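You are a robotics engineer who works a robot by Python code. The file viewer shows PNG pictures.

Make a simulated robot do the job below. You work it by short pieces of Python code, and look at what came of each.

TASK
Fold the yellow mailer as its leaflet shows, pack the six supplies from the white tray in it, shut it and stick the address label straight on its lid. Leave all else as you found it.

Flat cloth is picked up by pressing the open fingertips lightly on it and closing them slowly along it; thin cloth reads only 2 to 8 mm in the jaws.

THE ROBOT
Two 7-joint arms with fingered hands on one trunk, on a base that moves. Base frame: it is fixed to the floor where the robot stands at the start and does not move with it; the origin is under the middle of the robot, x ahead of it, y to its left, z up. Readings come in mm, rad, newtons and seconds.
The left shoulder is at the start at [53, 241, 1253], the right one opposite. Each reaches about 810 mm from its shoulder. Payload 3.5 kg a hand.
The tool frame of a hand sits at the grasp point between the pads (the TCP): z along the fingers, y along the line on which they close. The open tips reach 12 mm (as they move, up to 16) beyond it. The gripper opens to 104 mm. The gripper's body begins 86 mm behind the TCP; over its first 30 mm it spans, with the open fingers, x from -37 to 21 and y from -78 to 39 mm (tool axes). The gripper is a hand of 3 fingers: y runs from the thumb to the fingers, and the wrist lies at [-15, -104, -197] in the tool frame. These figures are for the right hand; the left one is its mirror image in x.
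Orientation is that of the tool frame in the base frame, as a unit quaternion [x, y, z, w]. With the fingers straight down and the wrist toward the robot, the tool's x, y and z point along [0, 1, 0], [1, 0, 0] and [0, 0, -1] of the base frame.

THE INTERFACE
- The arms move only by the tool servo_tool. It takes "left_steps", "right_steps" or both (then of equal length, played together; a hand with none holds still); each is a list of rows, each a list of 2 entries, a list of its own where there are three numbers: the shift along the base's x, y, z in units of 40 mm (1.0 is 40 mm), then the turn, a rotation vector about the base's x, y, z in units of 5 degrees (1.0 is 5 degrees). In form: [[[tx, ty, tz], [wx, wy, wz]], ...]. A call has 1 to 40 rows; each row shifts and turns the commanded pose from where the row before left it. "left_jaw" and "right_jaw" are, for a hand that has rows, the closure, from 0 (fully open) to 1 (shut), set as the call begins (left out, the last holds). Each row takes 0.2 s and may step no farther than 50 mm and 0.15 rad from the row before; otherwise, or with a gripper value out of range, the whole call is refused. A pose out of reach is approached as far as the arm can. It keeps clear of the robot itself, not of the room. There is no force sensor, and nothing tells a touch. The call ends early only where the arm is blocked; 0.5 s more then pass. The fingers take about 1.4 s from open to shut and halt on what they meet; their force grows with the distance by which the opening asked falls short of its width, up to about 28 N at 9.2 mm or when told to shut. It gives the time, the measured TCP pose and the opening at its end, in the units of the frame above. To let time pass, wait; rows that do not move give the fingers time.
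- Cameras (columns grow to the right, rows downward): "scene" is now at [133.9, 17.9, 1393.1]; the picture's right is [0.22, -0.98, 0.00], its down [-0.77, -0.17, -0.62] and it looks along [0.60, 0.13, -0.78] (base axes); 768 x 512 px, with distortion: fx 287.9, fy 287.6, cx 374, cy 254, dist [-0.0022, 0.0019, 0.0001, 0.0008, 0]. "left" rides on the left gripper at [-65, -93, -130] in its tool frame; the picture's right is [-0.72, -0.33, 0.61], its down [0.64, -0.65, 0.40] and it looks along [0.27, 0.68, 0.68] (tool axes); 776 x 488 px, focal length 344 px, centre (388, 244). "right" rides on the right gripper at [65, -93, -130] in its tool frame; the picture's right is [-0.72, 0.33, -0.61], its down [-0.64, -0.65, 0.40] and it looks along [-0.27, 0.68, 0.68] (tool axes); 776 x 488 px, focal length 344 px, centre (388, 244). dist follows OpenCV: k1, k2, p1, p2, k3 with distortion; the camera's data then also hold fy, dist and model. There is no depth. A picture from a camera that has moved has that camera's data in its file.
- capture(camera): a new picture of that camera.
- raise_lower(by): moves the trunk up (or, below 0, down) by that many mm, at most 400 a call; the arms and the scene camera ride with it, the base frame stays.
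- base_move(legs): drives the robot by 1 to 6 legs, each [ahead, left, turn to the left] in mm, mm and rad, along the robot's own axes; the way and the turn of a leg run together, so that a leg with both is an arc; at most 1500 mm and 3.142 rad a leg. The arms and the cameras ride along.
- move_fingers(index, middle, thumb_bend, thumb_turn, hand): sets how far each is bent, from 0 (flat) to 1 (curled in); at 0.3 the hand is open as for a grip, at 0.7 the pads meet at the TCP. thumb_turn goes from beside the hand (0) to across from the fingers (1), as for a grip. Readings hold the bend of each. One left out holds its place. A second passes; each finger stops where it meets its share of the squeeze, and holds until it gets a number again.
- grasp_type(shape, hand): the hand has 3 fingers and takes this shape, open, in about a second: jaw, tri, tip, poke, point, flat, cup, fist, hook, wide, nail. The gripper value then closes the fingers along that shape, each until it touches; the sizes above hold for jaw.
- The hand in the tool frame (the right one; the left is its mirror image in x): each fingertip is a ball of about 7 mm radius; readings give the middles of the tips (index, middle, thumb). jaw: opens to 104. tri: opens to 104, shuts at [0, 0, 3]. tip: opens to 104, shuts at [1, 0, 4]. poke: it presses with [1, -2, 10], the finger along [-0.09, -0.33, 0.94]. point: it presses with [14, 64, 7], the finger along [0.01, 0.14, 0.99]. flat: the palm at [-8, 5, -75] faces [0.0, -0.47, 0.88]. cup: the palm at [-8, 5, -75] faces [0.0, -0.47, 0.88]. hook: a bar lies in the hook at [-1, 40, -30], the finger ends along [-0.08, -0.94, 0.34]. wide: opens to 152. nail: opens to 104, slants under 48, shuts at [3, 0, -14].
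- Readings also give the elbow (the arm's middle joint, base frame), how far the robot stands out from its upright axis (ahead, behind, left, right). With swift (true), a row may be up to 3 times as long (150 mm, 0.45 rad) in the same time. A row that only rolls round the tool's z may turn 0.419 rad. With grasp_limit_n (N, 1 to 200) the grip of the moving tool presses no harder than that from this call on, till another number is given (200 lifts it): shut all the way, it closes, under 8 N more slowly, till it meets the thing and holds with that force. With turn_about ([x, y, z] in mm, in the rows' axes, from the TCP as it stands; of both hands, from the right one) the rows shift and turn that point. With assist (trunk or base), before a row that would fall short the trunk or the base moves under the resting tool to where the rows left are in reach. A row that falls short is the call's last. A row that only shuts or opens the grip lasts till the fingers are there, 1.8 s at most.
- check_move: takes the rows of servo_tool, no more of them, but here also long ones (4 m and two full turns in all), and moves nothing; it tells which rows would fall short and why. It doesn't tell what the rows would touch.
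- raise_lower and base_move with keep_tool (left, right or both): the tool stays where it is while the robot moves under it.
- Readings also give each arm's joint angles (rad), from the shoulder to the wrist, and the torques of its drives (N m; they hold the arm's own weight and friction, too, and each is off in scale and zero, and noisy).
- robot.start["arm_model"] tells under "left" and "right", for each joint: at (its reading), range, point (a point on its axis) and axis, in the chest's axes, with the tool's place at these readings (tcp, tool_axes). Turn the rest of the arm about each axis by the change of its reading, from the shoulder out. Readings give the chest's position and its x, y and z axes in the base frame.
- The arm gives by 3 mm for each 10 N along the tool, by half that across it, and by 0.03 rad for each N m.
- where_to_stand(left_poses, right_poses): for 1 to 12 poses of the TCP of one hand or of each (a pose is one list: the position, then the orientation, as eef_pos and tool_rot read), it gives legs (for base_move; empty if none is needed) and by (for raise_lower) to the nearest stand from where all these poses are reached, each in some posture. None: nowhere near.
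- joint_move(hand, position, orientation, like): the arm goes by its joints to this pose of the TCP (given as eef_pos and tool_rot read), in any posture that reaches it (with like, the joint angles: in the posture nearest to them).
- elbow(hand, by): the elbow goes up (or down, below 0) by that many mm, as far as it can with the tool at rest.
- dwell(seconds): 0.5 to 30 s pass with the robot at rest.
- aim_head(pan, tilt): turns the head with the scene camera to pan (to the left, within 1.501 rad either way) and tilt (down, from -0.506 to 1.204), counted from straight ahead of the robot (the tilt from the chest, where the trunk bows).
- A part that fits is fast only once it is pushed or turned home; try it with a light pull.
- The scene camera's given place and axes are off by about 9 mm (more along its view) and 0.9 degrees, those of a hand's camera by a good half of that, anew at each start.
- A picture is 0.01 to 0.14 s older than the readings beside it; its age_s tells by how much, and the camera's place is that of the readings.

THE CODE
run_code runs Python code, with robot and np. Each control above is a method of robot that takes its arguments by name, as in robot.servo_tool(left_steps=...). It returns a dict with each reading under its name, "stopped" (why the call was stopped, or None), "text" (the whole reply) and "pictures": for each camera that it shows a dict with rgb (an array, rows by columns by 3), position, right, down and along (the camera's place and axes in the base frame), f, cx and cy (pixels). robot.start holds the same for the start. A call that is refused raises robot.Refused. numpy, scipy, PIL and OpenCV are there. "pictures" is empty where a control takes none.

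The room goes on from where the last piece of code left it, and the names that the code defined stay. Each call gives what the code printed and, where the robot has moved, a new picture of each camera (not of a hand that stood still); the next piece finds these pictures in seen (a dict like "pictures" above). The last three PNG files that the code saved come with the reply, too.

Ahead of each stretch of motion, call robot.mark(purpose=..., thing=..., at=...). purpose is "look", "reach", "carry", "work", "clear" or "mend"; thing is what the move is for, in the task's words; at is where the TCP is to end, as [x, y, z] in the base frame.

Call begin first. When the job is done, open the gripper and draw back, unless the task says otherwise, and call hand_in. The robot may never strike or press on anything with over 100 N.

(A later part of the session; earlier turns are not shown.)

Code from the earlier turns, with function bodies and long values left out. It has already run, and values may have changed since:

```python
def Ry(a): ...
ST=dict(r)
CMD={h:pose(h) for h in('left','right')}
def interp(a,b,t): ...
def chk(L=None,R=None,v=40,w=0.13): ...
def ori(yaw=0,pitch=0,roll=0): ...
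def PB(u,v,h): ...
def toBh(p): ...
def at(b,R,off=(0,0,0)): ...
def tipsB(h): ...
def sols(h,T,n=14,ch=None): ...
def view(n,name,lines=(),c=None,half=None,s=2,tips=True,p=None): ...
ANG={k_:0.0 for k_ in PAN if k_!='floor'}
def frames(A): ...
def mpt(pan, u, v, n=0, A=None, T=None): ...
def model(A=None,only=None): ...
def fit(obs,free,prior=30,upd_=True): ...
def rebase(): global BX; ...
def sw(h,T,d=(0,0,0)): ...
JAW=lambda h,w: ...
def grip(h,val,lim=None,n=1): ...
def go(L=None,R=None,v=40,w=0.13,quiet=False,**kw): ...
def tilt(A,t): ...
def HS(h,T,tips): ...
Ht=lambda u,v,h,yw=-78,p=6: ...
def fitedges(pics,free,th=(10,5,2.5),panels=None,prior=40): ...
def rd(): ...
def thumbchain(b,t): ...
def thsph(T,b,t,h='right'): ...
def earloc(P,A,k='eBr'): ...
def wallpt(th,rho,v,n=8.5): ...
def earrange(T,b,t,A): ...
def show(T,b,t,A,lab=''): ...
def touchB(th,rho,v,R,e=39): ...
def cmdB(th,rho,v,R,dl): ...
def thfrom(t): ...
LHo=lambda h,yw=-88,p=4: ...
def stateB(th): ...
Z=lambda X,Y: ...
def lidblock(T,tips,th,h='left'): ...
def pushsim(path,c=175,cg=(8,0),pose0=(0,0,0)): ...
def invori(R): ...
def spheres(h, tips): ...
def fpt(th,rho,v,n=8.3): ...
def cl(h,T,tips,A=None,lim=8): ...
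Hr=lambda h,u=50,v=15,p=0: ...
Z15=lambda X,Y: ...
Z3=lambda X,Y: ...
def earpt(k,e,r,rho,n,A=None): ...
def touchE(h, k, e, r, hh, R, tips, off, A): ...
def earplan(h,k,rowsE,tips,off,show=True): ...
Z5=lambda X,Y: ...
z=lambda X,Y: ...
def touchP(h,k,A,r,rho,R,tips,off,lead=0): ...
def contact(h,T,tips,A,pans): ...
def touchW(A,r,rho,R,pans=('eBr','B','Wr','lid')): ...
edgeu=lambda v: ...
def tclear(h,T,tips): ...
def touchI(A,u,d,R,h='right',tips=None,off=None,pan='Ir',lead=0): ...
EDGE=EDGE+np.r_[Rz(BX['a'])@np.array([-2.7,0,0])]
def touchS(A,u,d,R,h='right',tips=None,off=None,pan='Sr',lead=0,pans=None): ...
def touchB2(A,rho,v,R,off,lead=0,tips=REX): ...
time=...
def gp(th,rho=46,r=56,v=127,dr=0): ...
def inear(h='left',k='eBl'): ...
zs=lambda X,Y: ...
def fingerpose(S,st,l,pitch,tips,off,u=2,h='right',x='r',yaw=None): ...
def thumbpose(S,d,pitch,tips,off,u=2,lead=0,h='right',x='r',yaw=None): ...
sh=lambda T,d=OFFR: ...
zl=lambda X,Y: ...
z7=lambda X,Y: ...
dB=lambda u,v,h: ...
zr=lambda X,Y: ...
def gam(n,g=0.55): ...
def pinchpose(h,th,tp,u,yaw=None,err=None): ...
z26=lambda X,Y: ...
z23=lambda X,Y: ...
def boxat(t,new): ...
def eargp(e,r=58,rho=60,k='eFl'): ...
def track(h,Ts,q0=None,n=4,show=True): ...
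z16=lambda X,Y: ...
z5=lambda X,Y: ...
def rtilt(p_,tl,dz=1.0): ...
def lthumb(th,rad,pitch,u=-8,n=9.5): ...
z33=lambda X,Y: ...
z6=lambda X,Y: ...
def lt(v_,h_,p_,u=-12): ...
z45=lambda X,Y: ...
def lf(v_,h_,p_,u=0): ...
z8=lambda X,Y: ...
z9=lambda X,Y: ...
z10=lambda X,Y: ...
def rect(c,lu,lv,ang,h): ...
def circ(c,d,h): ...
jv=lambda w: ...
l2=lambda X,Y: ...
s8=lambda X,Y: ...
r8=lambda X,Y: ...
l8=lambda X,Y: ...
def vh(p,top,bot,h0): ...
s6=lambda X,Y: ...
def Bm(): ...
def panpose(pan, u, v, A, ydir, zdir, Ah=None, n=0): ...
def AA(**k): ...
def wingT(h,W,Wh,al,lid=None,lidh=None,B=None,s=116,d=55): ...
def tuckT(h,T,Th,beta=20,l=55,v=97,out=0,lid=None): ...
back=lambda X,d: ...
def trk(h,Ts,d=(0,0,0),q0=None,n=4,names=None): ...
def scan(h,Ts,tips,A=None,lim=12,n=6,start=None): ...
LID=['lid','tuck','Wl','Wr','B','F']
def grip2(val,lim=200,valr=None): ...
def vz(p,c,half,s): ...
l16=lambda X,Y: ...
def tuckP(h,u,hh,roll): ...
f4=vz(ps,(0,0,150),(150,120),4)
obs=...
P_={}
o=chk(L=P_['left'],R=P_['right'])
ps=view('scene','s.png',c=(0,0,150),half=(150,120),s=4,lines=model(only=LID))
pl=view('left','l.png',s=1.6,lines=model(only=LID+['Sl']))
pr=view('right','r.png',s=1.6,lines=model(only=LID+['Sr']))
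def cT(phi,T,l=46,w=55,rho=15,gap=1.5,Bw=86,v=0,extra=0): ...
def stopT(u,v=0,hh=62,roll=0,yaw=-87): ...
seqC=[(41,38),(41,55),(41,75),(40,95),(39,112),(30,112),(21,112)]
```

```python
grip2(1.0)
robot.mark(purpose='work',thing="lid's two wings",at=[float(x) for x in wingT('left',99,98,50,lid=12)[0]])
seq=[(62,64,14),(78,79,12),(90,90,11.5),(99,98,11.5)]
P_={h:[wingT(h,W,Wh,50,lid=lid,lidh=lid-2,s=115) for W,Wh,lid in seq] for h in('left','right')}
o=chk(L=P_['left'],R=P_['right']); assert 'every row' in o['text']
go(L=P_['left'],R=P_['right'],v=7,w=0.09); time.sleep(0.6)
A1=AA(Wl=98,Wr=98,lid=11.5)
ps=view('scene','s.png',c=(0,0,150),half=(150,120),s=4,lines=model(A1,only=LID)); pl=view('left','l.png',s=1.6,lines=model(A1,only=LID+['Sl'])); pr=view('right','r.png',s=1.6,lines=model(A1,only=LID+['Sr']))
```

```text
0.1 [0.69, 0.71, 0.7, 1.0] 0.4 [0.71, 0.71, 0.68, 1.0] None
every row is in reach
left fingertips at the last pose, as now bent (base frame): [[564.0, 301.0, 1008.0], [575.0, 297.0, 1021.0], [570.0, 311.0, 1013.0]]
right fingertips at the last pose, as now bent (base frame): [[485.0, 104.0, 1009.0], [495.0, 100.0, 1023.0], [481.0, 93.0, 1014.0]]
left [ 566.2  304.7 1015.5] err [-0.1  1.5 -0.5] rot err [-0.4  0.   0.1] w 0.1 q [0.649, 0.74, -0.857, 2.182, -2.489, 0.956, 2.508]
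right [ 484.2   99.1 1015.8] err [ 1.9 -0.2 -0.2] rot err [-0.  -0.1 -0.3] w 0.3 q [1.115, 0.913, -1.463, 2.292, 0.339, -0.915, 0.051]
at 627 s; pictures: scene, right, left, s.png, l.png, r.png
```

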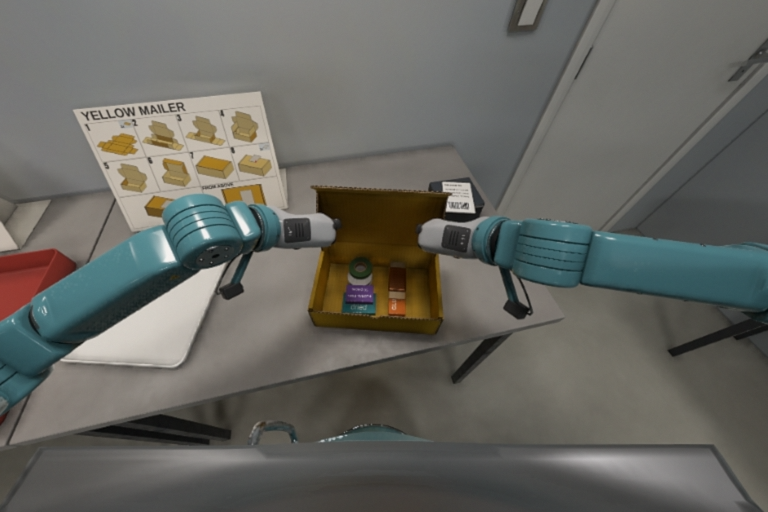

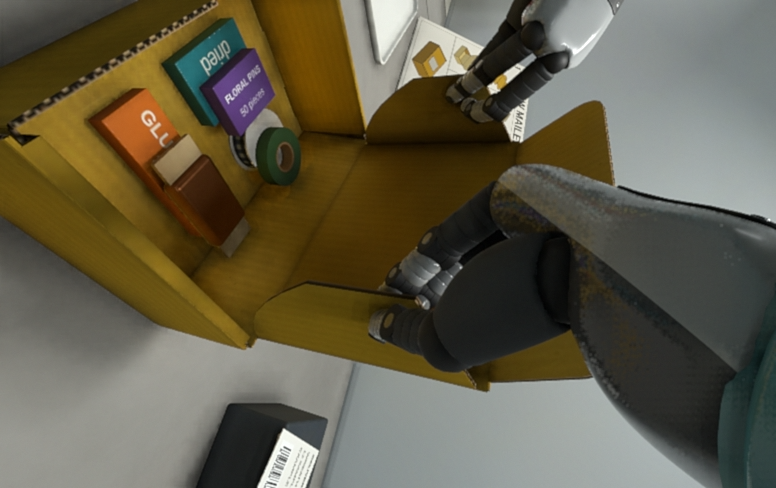

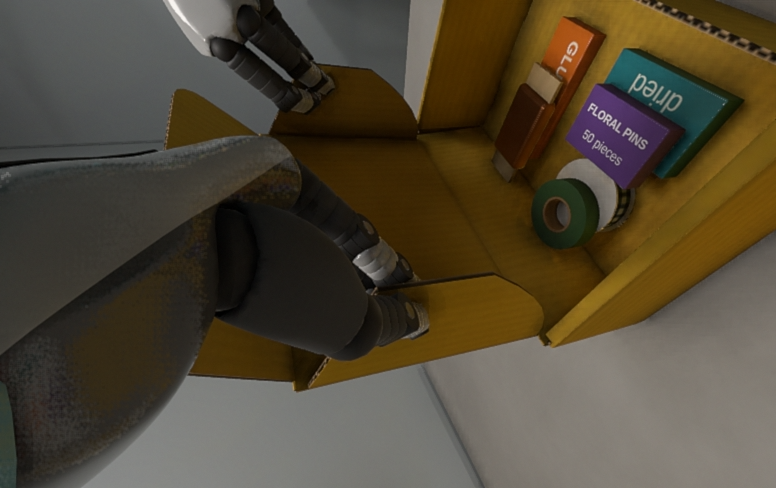

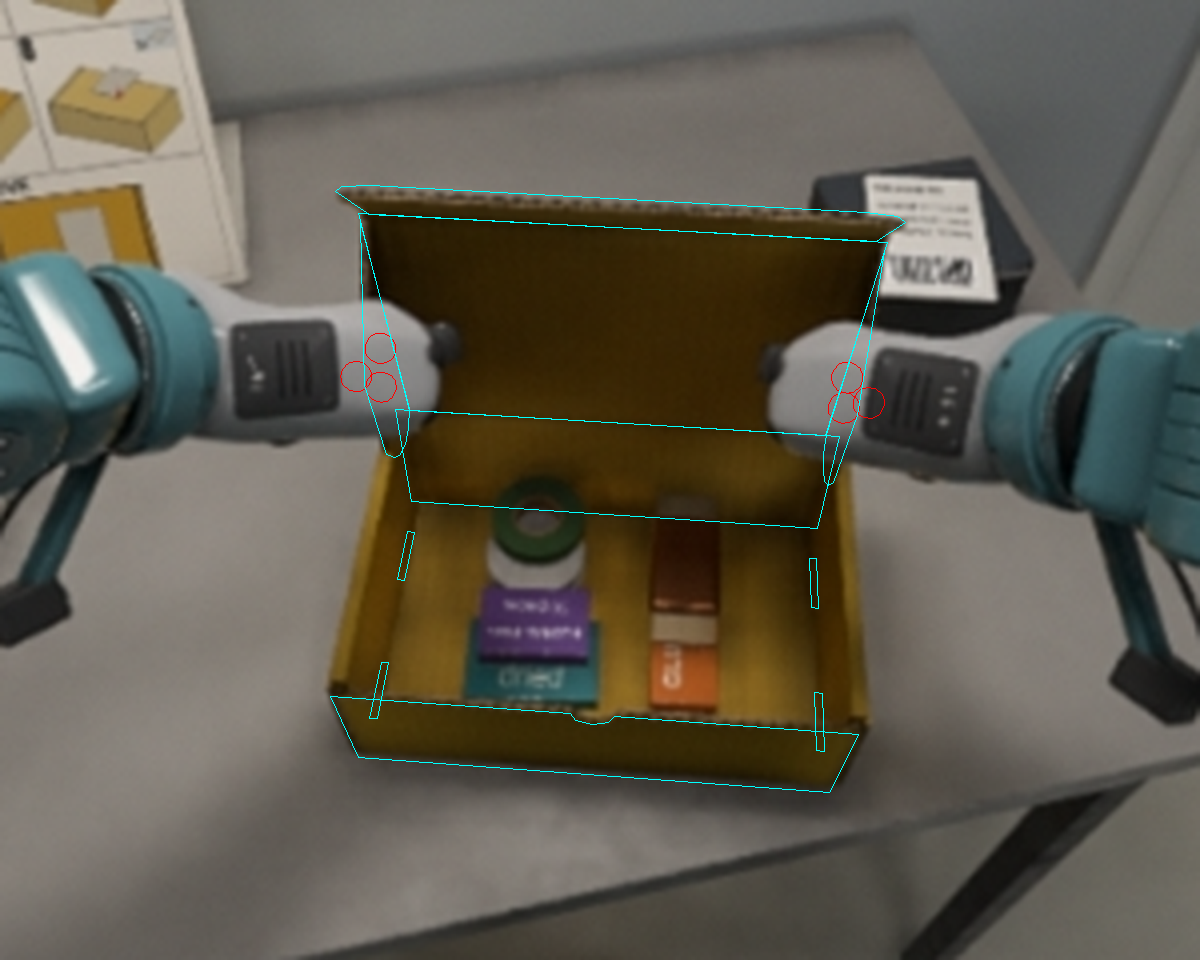

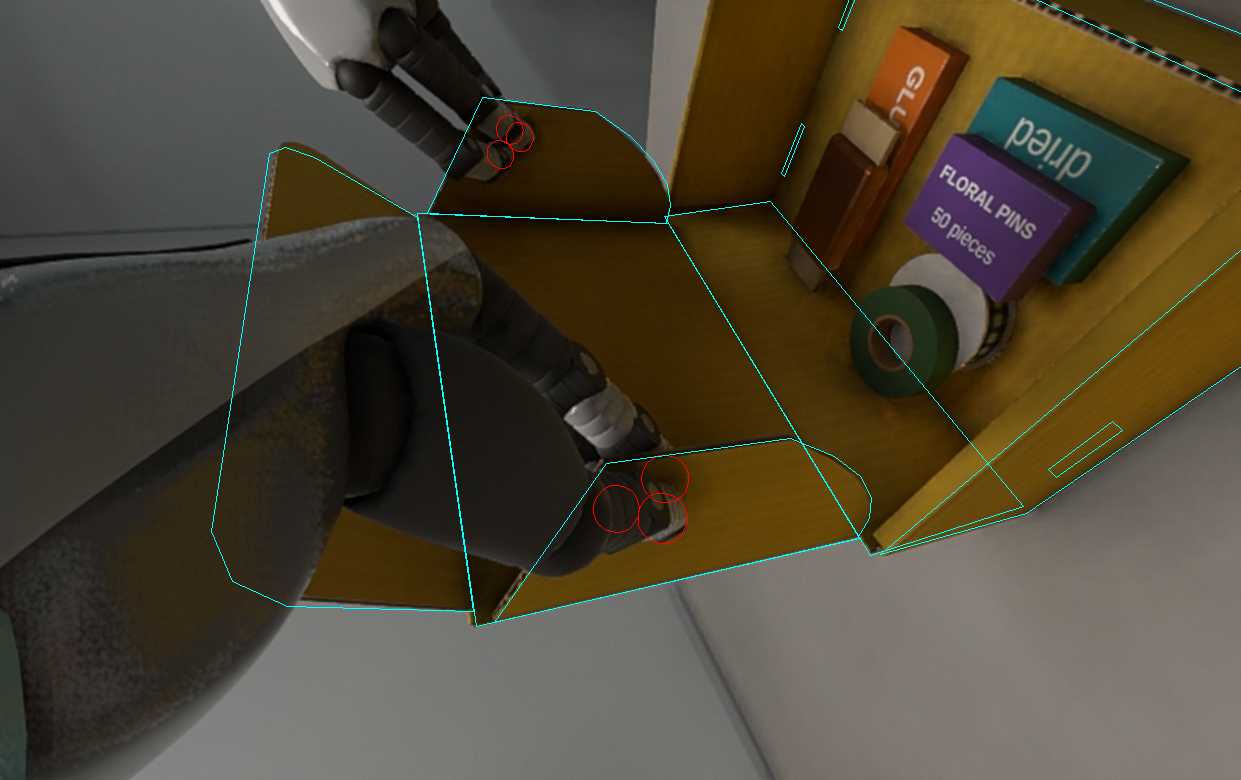

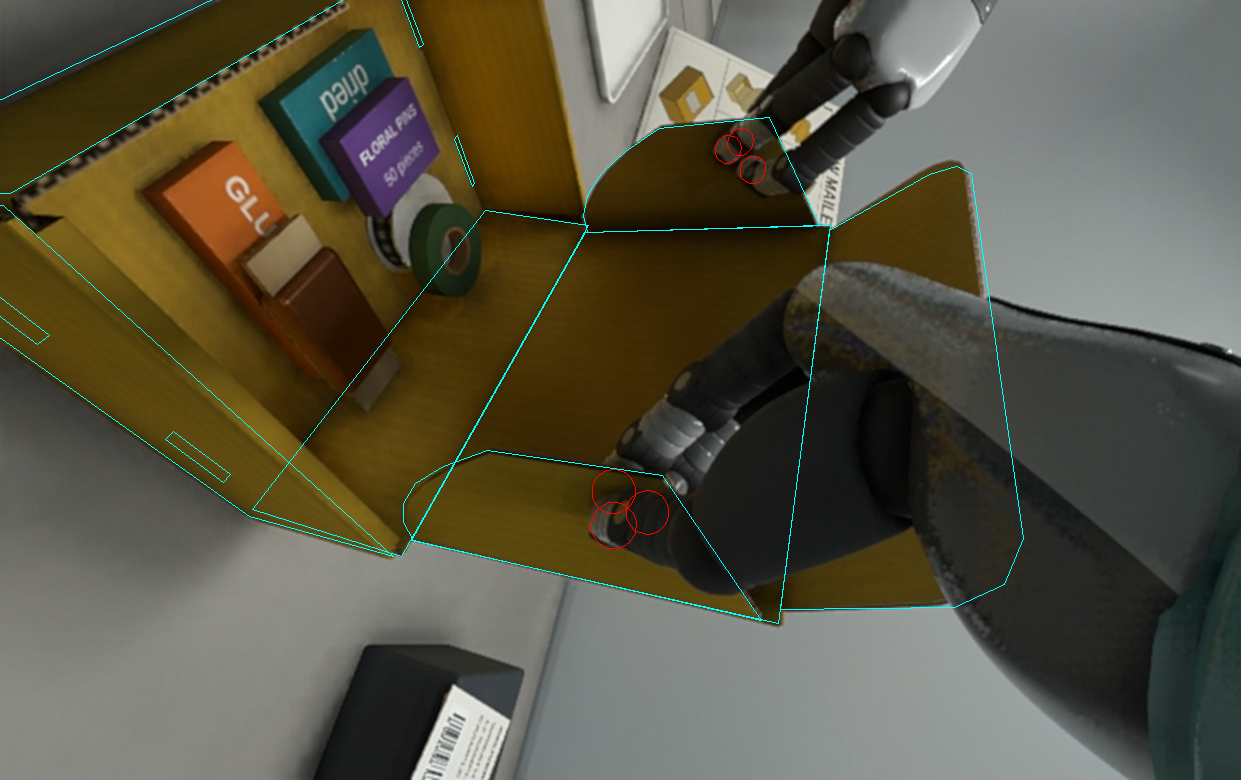

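```python
robot.mark(purpose='work',thing="lid, with its wings going inside",at=[float(x) for x in wingT('left',91,93,50,lid=53,B=86,s=115)[0]])
seq=[(98,84.5,20,19),(97,85,30,29),(96,85.5,39,37),(94,86,47,44),(91,86,53,49)]
P_={h:[wingT(h,W,max(W,93),50,lid=lid,lidh=lh,B=B,s=115) for W,B,lid,lh in seq] for h in('left','right')}
o=chk(L=P_['left'],R=P_['right']); assert 'every row' in o['text']
go(L=P_['left'],R=P_['right'],v=9,w=0.08); time.sleep(0.6)
ANG.update(Wl=90,Wr=90,lid=53,B=86)
ps=view('scene','s.png',c=(0,0,150),half=(150,120),s=4,lines=model(only=LID)); pl=view('left','l.png',s=1.6,lines=model(only=LID+['Sl'])); pr=view('right','r.png',s=1.6,lines=model(only=LID+['Sr']))
```

```text
every row is in reach
left fingertips at the last pose, as now bent (base frame): [[515.0, 329.0, 933.0], [515.0, 329.0, 951.0], [518.0, 340.0, 939.0]]
right fingertips at the last pose, as now bent (base frame): [[428.0, 118.0, 935.0], [428.0, 119.0, 950.0], [423.0, 108.0, 939.0]]
left [512.8 335.  938. ] err [ 0.1  1.4 -1.6] rot err [-0.2 -0.3 -0.1] w 0.1 q [-0.187, 0.583, -0.567, 1.977, -2.882, -0.098, 1.712]
right [423.6 115.7 939.3] err [ 0.8  0.3 -0.3] rot err [ 0.3 -0.4  0. ] w 0.1 q [0.496, 0.86, -1.592, 2.04, -1.367, -0.923, 0.515]
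at 630 s; pictures: scene, right, left, s.png, l.png, r.png
```

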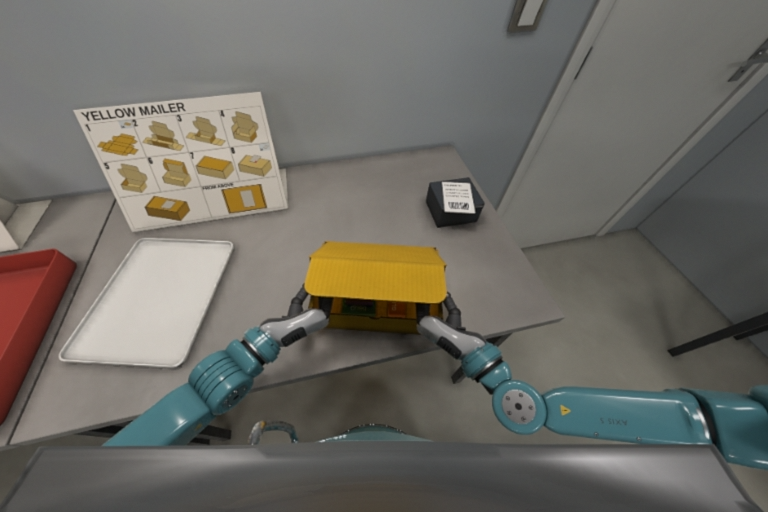

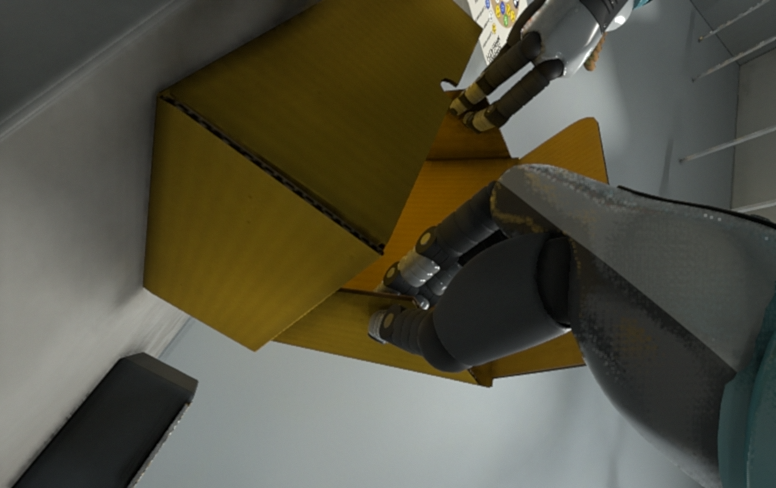

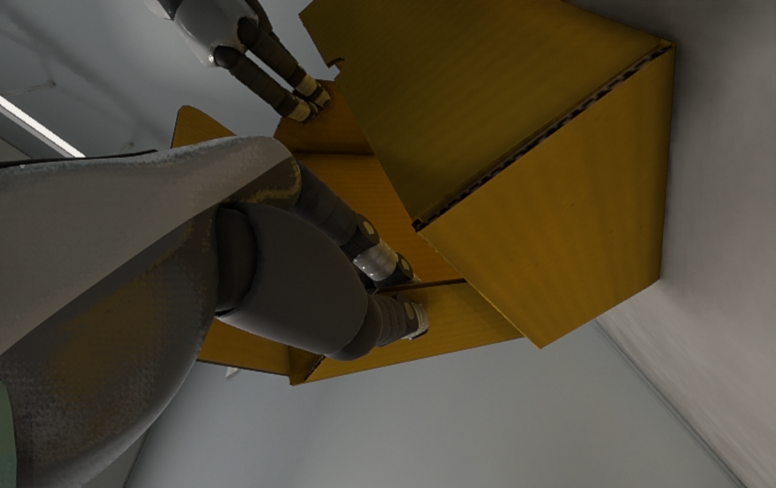

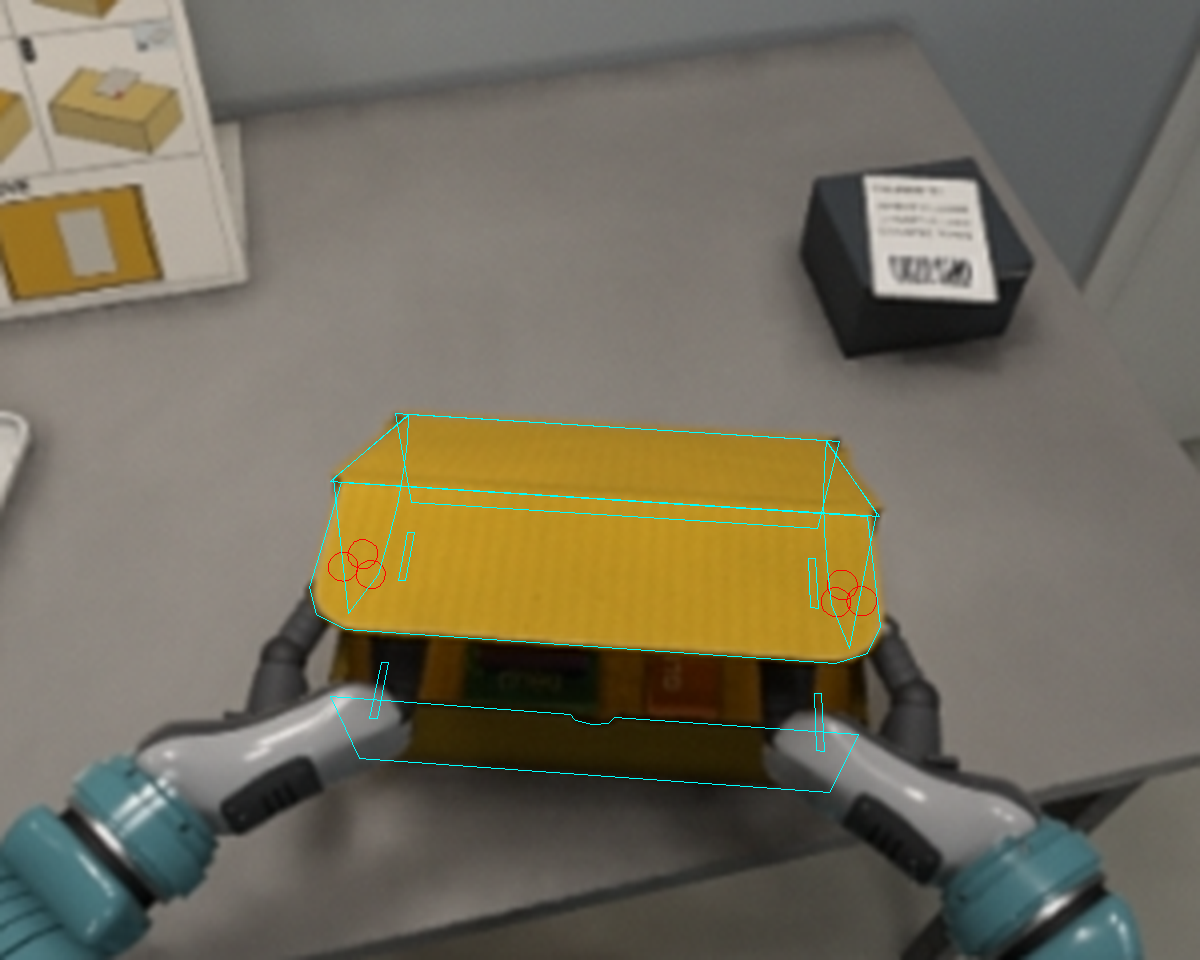

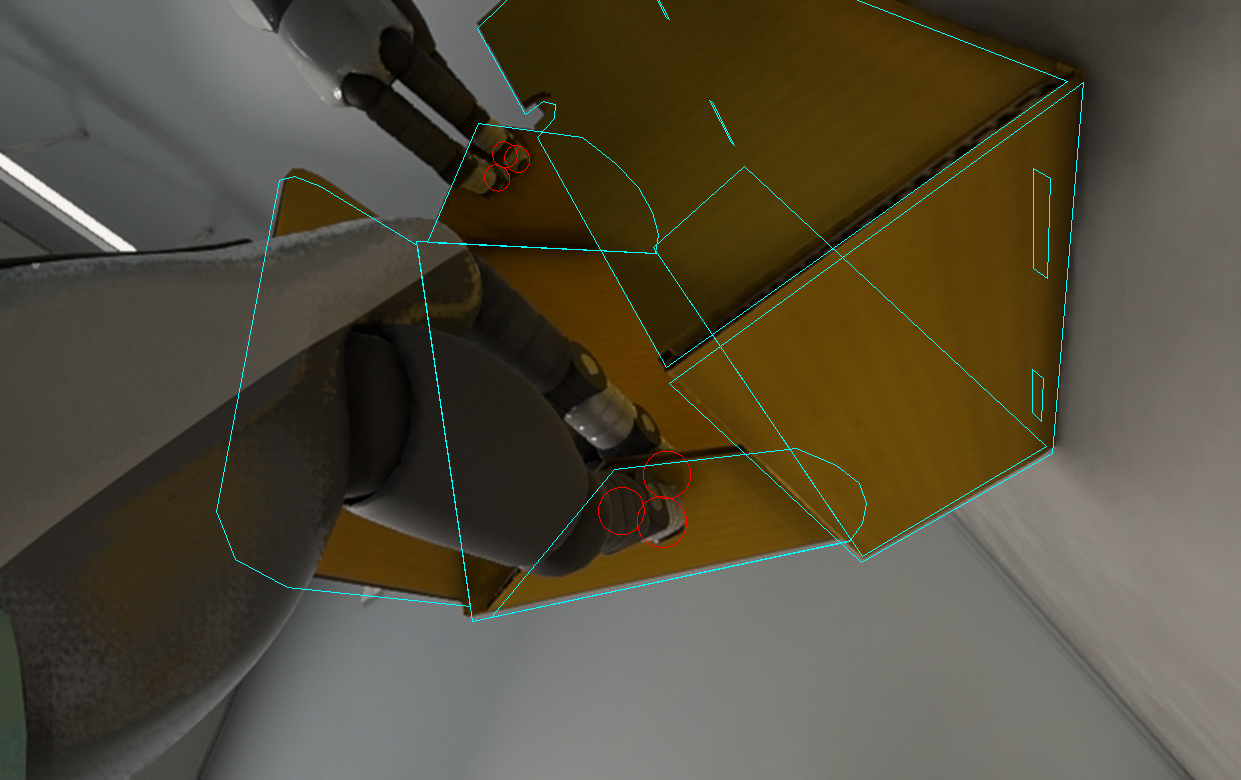

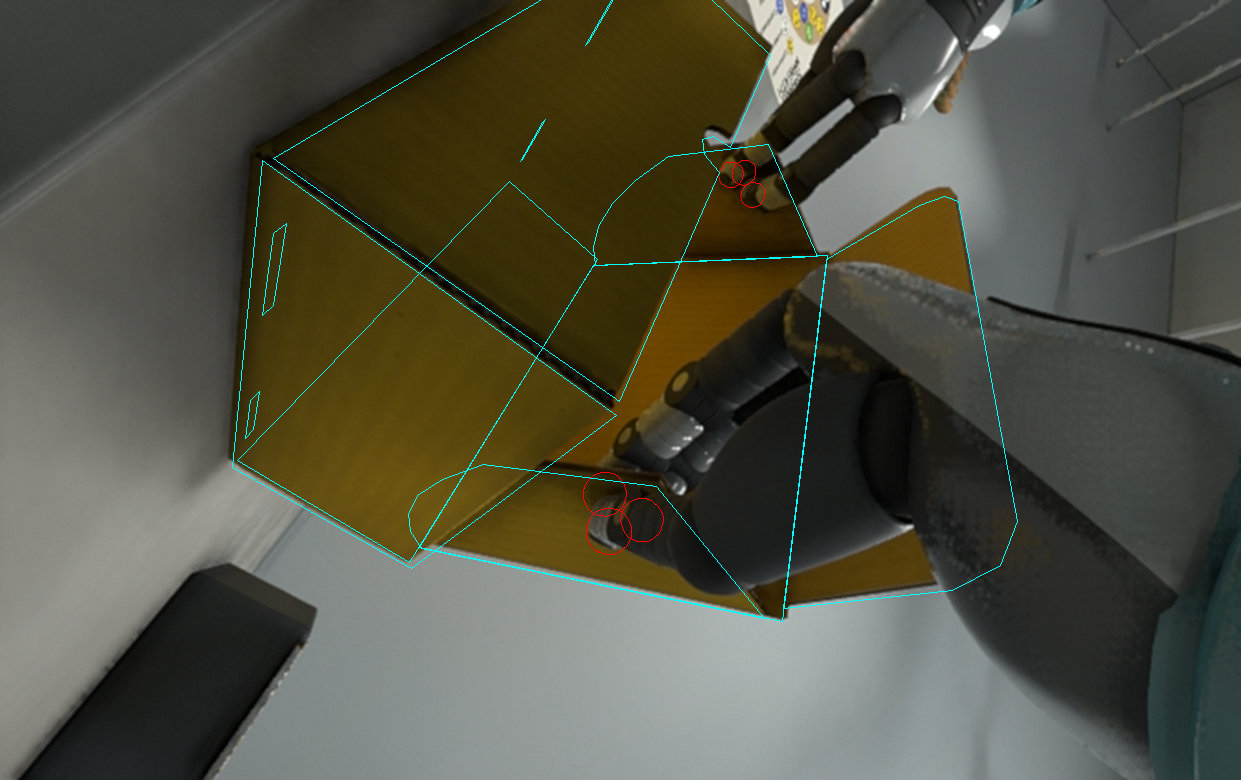

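```python
rebase(); E=toBh(EDGE)
def cT2(phi,T,pitch,l=46,w=55,rho=15,Bw=86,v=0,lift=0):
    A=AA(B=Bw,lid=180-Bw-phi,tuck=T); th=mpt('tuck',332+l,v,-(0.85+8+lift),A=A)
    Rm=ori(0,pitch,0)@Ry(rho)
    return at(th,Rm,(0,-w/2-8,3)),A
seqC=[(41,36,-5),(41,55,3),(41,75,10),(40,95,18),(39,112,26),(30,112,35),(21,112,44)]
for a in seqC: T,A=cT2(*a); print(a,toBh(T[0]).round(),sw('right',T),cl('right',T,JAW('right',55),A,30))
Ts=[cT2(*a)[0] for a in seqC]; C0=CMD['right']; f=lambda k:interp(C0,Ts[0],k)[1]
TR=[sh(back(C0,38),dB(0,-6,2)),(PB(-75,-185,135),f(0.05)),(PB(-10,-200,190),f(0.45)),(PB(-10,-150,245),f(0.8)),(PB(-38,-30,250),f(1.0)),cT2(41,36,-5,lift=10)[0]]
scan('right',TR,JAW('right',40)); print([sw('right',T)[0] for T in TR])
trk('right',TR+Ts,n=5)
chk(R=TR+Ts)
```

```text
{'o': array([499.95, 211.26,   0.  ]), 'a': -22.39649912608132}
(41, 36, -5) [-42.  -1. 203.] (318, array([-129.,  -66.,  398.])) {'lid': ('mid3', 10.2), 'tuck': ('th3', -0.0)}
(41, 55, 3) [-44.  -1. 193.] (304, array([-157.,  -66.,  374.])) {'lid': ('mid3', 5.4), 'tuck': ('th3', 0.0)}
(41, 75, 10) [-41.  -1. 182.] (301, array([-176.,  -66.,  347.])) {'lid': ('mid3', 2.1), 'tuck': ('th3', -0.0)}
(40, 95, 18) [-35.  -1. 170.] (306, array([-192.,  -66.,  315.])) {'lid': ('mid3', 3.0), 'tuck': ('th3', 0.0)}
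(39, 112, 26) [-28.  -1. 163.] (316, array([-203.,  -66.,  285.])) {'lid': ('mid3', 8.1), 'tuck': ('th3', 0.0)}
(30, 112, 35) [-39.  -1. 144.] (333, array([-231.,  -66.,  237.])) {'lid': ('mid3', 8.1), 'tuck': ('th3', -0.0)}
(21, 112, 44) [-46.  -1. 123.] (364, array([-251.,  -66.,  185.])) {'F': ('th3', 10.4), 'lid': ('mid3', 8.1), 'tuck': ('th3', 0.0)}
   right 0 [ -73. -123.  123.] {}
   right 1 [ -75. -185.  135.] {'Wr': ('idx3', 6.0)}
   right 2 [ -10. -200.  190.] {}
   right 3 [ -10. -150.  245.] {}
   right 4 [-38. -30. 250.] {}
   right 5 [-41.  -1. 213.] {'tuck': ('th3', 8.7)}
[333, 310, 237, 246, 297, 317]
   0 [ -73. -123.  123.] [ 0.05  0.85 -1.18  2.12 -1.51 -0.73  0.42] e 0.0 m 0.39 sw (333, array([-271., -221.,  152.])) elb [-345. -473.  249.]
   1 [ -75. -185.  135.] [-0.01  1.06 -1.13  2.22 -1.52 -0.79  0.63] e 0.0 m 0.29 sw (310, array([-277., -274.,  171.])) elb [-350. -514.  296.]
   2 [ -10. -200.  190.] [ 0.17  0.93 -0.77  2.51 -0.3  -1.11  0.43] e 0.0 m 0.01 sw (237, array([-197., -236.,  307.])) elb [-310. -491.  275.]
   3 [ -10. -150.  245.] [ 1.07  0.87 -1.16  2.47  0.53 -1.6   1.21] e 0.036 m 0.04 sw (246, array([-138., -191.,  424.])) elb [-166. -463.  362.]
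   4 [-38. -30. 250.] [ 1.57  0.54 -1.59  2.27  0.89 -1.5   1.94] e 0.0 m 0.24 sw (297, array([-125.,  -95.,  445.])) elb [ -87. -373.  448.]
   5 [-41.  -1. 213.] [ 1.44  0.44 -1.59  2.19  0.75 -1.53  1.94] e 0.0 m 0.32 sw (317, array([-128.,  -66.,  408.])) elb [ -82. -342.  409.]
   6 [-42.  -1. 203.] [ 1.39  0.44 -1.58  2.19  0.71 -1.54  1.93] e 0.0 m 0.33 sw (318, array([-129.,  -66.,  398.])) elb [ -86. -343.  395.]
   7 [-44.  -1. 193.] [ 1.24  0.42 -1.56  2.24  0.44 -1.65  1.89] e 0.0 m 0.27 sw (304, array([-157.,  -66.,  374.])) elb [ -98. -339.  355.]
   8 [-41.  -1. 182.] [ 0.88  0.39 -1.35  2.26  0.07 -1.72  1.6 ] e 0.0 m 0.26 sw (301, array([-176.,  -66.,  347.])) elb [-149. -334.  272.]
   9 [-35.  -1. 170.] [ 0.18  0.1  -0.85  2.24 -0.46 -1.44  0.91] e 0.0 m 0.28 sw (306, array([-192.,  -66.,  315.])) elb [-316. -270.  169.]
   10 [-28.  -1. 163.] [ 0.13  0.15 -0.89  2.2  -0.61 -1.26  0.99] e 0.0 m 0.32 sw (316, array([-203.,  -66.,  285.])) elb [-332. -285.  167.]
   11 [-39.  -1. 144.] [ 0.04  0.22 -0.96  2.12 -0.89 -1.07  1.18] e 0.0 m 0.39 sw (333, array([-231.,  -66.,  237.])) elb [-359. -306.  167.]
   12 [-46.  -1. 123.] [-0.01  0.26 -1.02  1.99 -1.22 -0.96  1.46] e 0.0 m 0.52 sw (364, array([-251.,  -66.,  185.])) elb [-373. -318.  169.]
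right hand would fall short: row 11, 12, 13 (row 11: joint 4 at its end (1 is at the shoulder); short by 7.0 mm and 0.07 rad; another posture of the arm reaches the last pose; with assist the robot looks for a place from which the rows are in reach)
right fingertips at the last pose, as now bent (base frame): [[464.0, 234.0, 946.0], [461.0, 218.0, 944.0], [454.0, 231.0, 938.0]]
at 630 s; pictures: scene
```

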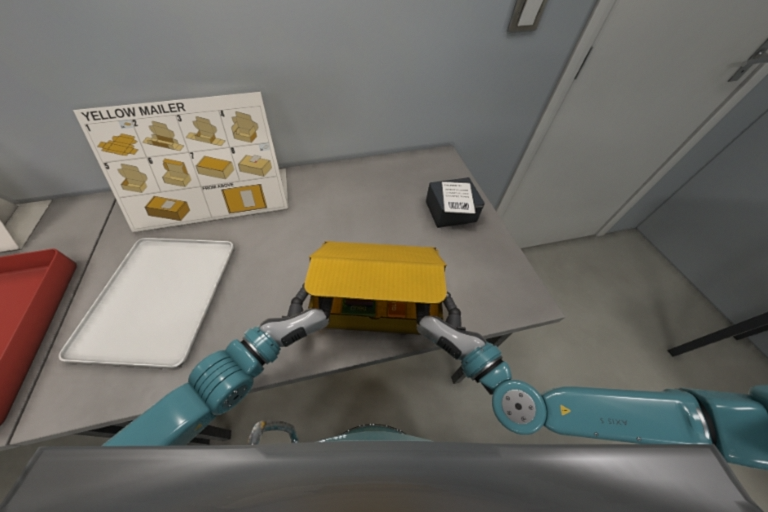

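```python
Rd=ori(70,0,0)@Ry(5); g=lambda k:interp(C0,(C0[0],Rd),k)[1]
TR=[sh(back(C0,38),dB(0,-6,2)),(PB(-72,-190,135),g(0.08)),(PB(10,-200,175),g(0.6)),(PB(15,-140,240),interp((C0[0],Rd),Ts[0],0.25)[1]),(PB(-30,-35,248),interp((C0[0],Rd),Ts[0],0.85)[1]),cT2(41,36,-5,lift=10)[0]]
scan('right',TR,JAW('right',40)); print([sw('right',T)[0] for T in TR])
trk('right',TR,n=5)
o=chk(R=TR+Ts)
for T in TR: 
    N,Pb,r_=HS('right',T,JAW('right',55)); N2,Pb2,r2=HS('left',CMD['left'],JAW('left',2)); print(round((np.linalg.norm(Pb[:,None]-Pb2[None],axis=2)-r_[:,None]-r2[None]).min()),round((Pb[:,2]-r_).min()),end=' | ')
```

```text
right 0 [ -73. -123.  123.] {}
   right 1 [ -72. -190.  135.] {'Wr': ('idx3', 5.1)}
   right 2 [  10. -200.  175.] {}
   right 3 [  15. -140.  240.] {}
   right 4 [-30. -35. 248.] {}
   right 5 [-41.  -1. 213.] {'tuck': ('th3', 8.7)}
[333, 300, 295, 356, 301, 317]
   0 [ -73. -123.  123.] [ 0.05  0.85 -1.18  2.12 -1.51 -0.73  0.42] e 0.0 m 0.39 sw (333, array([-271., -221.,  152.])) elb [-345. -473.  249.]
   1 [ -72. -190.  135.] [-0.    1.12 -1.1   2.26 -1.42 -0.71  0.59] e 0.0 m 0.25 sw (300, array([-267., -285.,  186.])) elb [-346. -523.  312.]
   2 [  10. -200.  175.] [ 0.75  1.2  -1.05  2.28  0.74 -0.69 -0.22] e 0.0 m 0.23 sw (295, array([-103., -293.,  343.])) elb [-254. -528.  373.]
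   3 [  15. -140.  240.] [ 1.14  0.93 -1.06  2.03  1.36 -1.12  0.21] e 0.0 m 0.49 sw (356, array([ -15., -248.,  433.])) elb [-170. -476.  383.]
   4 [-30. -35. 248.] [ 1.47  0.61 -1.49  2.26  0.87 -1.42  1.65] e 0.0 m 0.26 sw (301, array([-109., -113.,  442.])) elb [ -98. -392.  425.]
   5 [-41.  -1. 213.] [ 1.43  0.44 -1.59  2.19  0.75 -1.53  1.94] e 0.0 m 0.32 sw (317, array([-128.,  -66.,  408.])) elb [ -83. -342.  408.]
every row is in reach
right fingertips at the last pose, as now bent (base frame): [[464.0, 234.0, 945.0], [460.0, 218.0, 943.0], [454.0, 231.0, 938.0]]
126 47 | 194 78 | 232 162 | 220 227 | 149 232 | 95 196 |
at 630 s; pictures: scene
```

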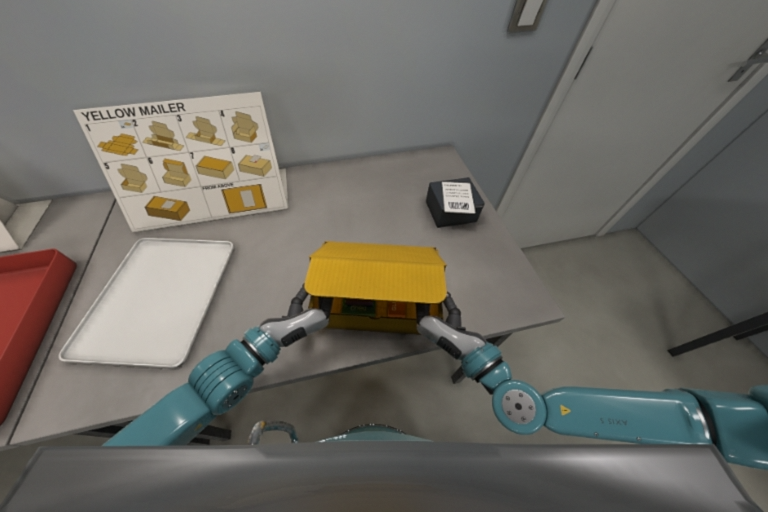

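```python
robot.mark(purpose='reach',thing='tuck flap of the lid',at=[float(x) for x in Ts[0][0]])
grip('right',jv(30),200); time.sleep(0.5)
ps=view('scene','s.png',c=(0,0,150),half=(150,120),s=4,lines=model(only=LID)); pr=view('right','r.png',s=1.6,lines=model(only=LID+['Sr']))
```

```text
right width 30.3 [0.59, 0.59, 0.58, 1.0] None
at 632 s; pictures: scene, right, s.png, r.png
```

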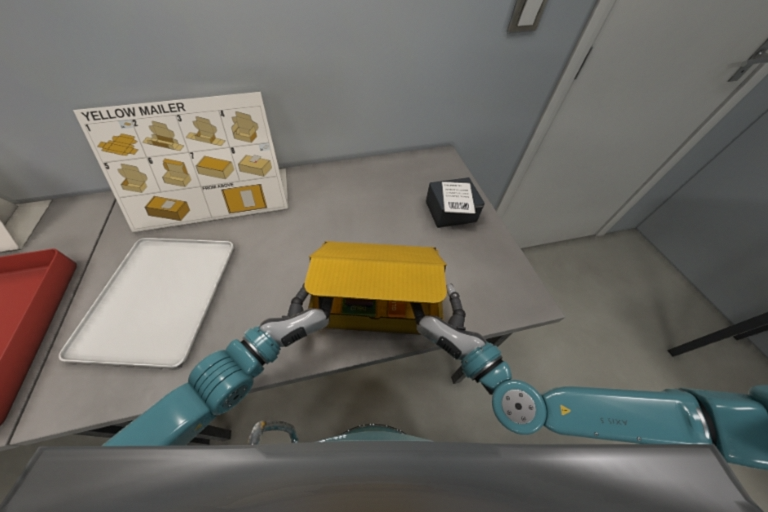

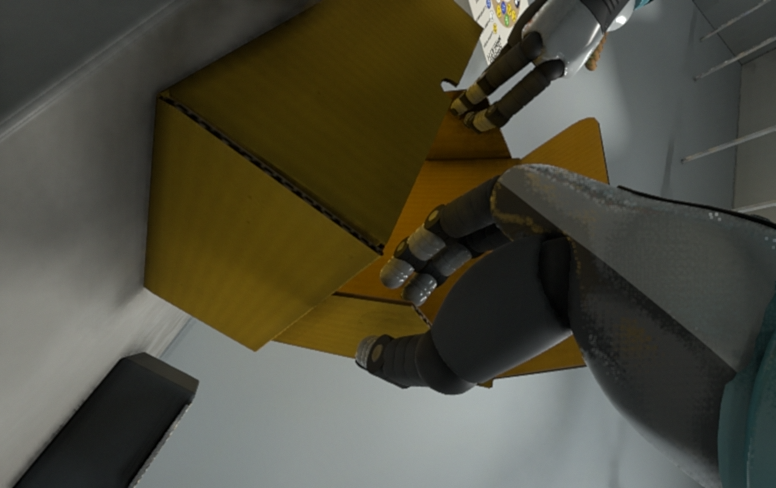

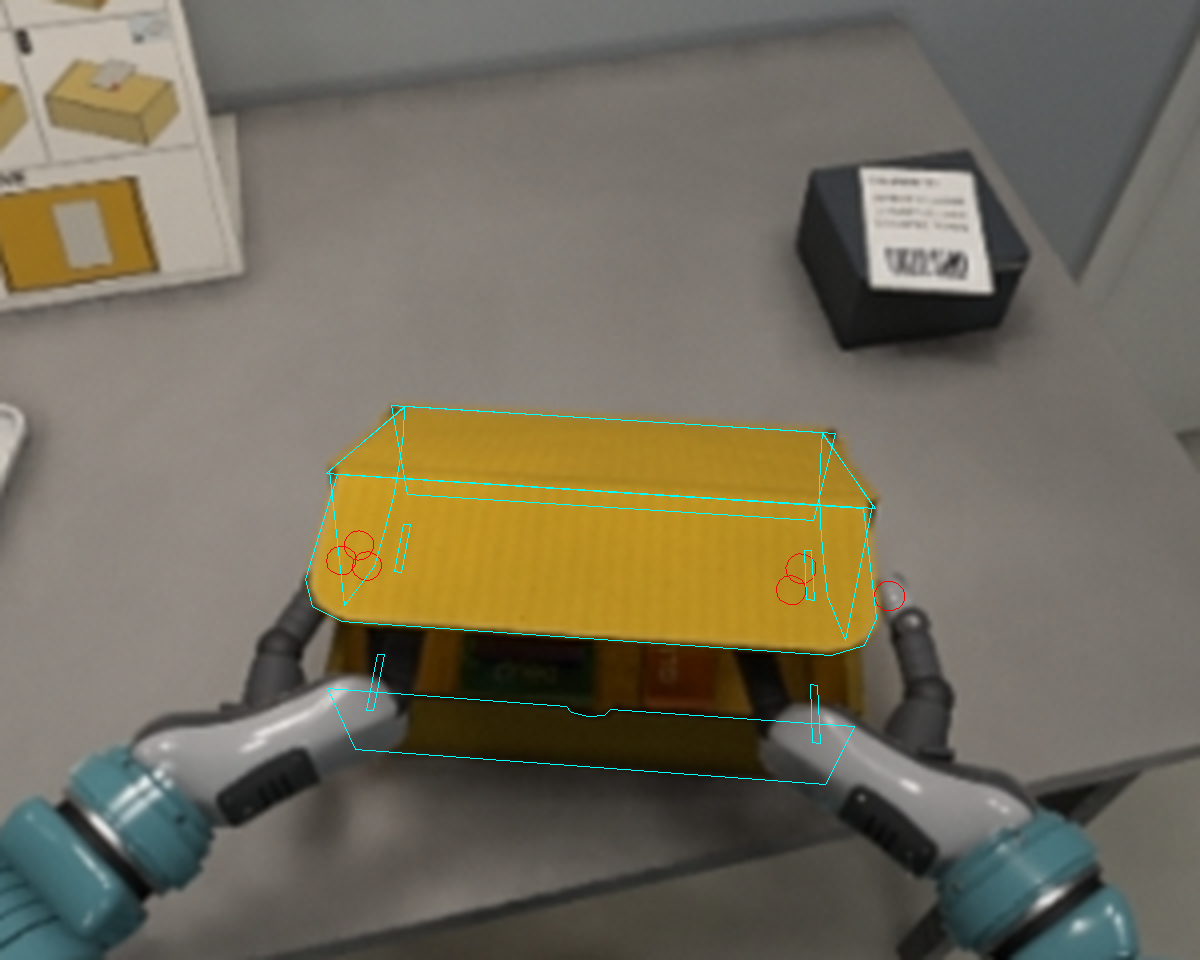

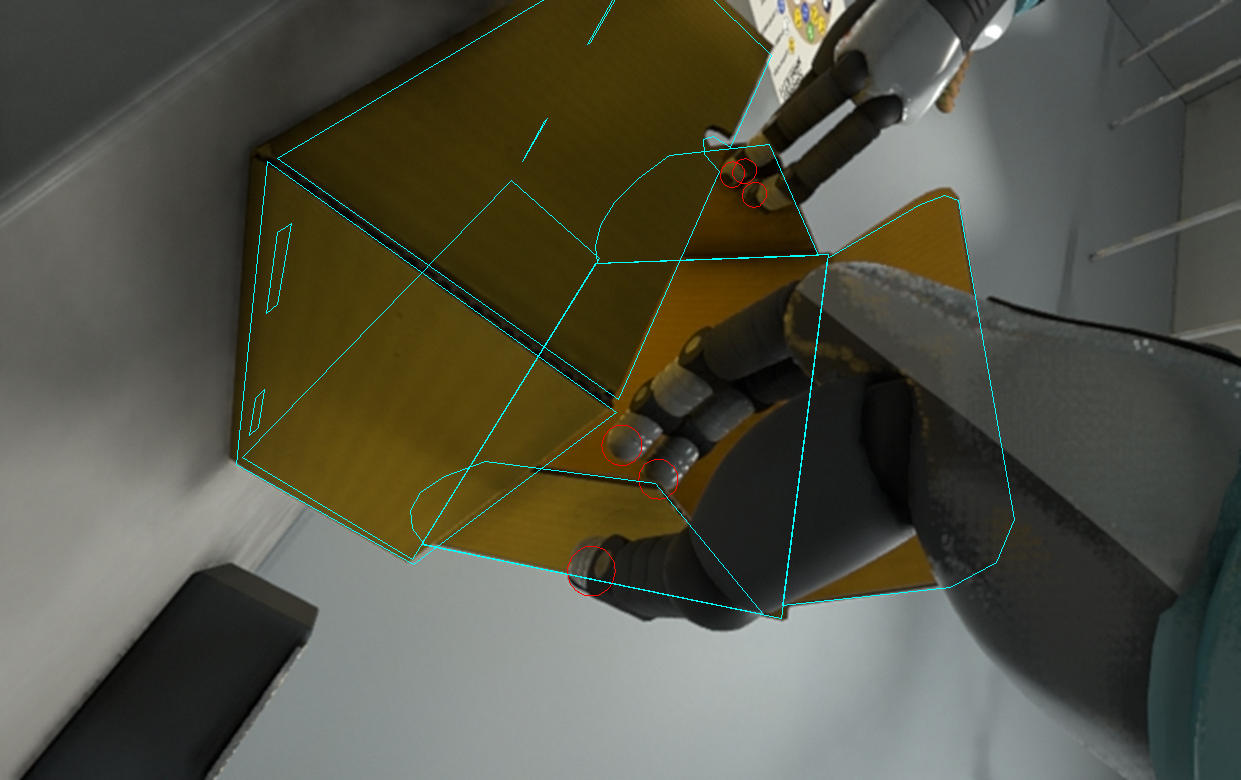

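```python
TR[0]=sh(back(C0,45),dB(0,-6,2)); TR[1]=(PB(-78,-190,136),TR[1][1])
o=chk(R=TR); assert 'every row' in o['text']
go(R=TR[:2],v=[22,35],quiet=True); go(R=TR[2:],v=[40,40,35,15],right_jaw=jv(55)); time.sleep(0.5)
ps=view('scene','s.png',c=(0,0,150),half=(150,120),s=4,lines=model(only=LID)); pr=view('right','r.png',s=1.6,lines=model(only=LID+['Sr'])); pl=view('left','l.png',s=1.6,lines=model(only=LID+['Sl'])); print(tipsB('right'),ST['right_fingertips'])
```

```text
every row is in reach
right fingertips at the last pose, as now bent (base frame): [[486.0, 226.0, 1031.0], [479.0, 210.0, 1026.0], [442.0, 237.0, 1034.0]]
right [ 462.5  228.  1034.4] err [ 0.7  1.9 -0.6] rot err [-0.4  0.1 -0.3] w 54.7 q [1.398, 0.428, -1.548, 2.192, 0.74, -1.571, 1.918]
[[ -7.4   7.6 207.5]
 [ -7.5  -8.1 202.8]
 [-76.6   2.7 213.2]] [[5.8, 33.9, 3.9], [-10.6, 34.3, 4.4], [0.6, -35.5, 2.8]]
at 638 s; pictures: scene, right, s.png, r.png, l.png
```

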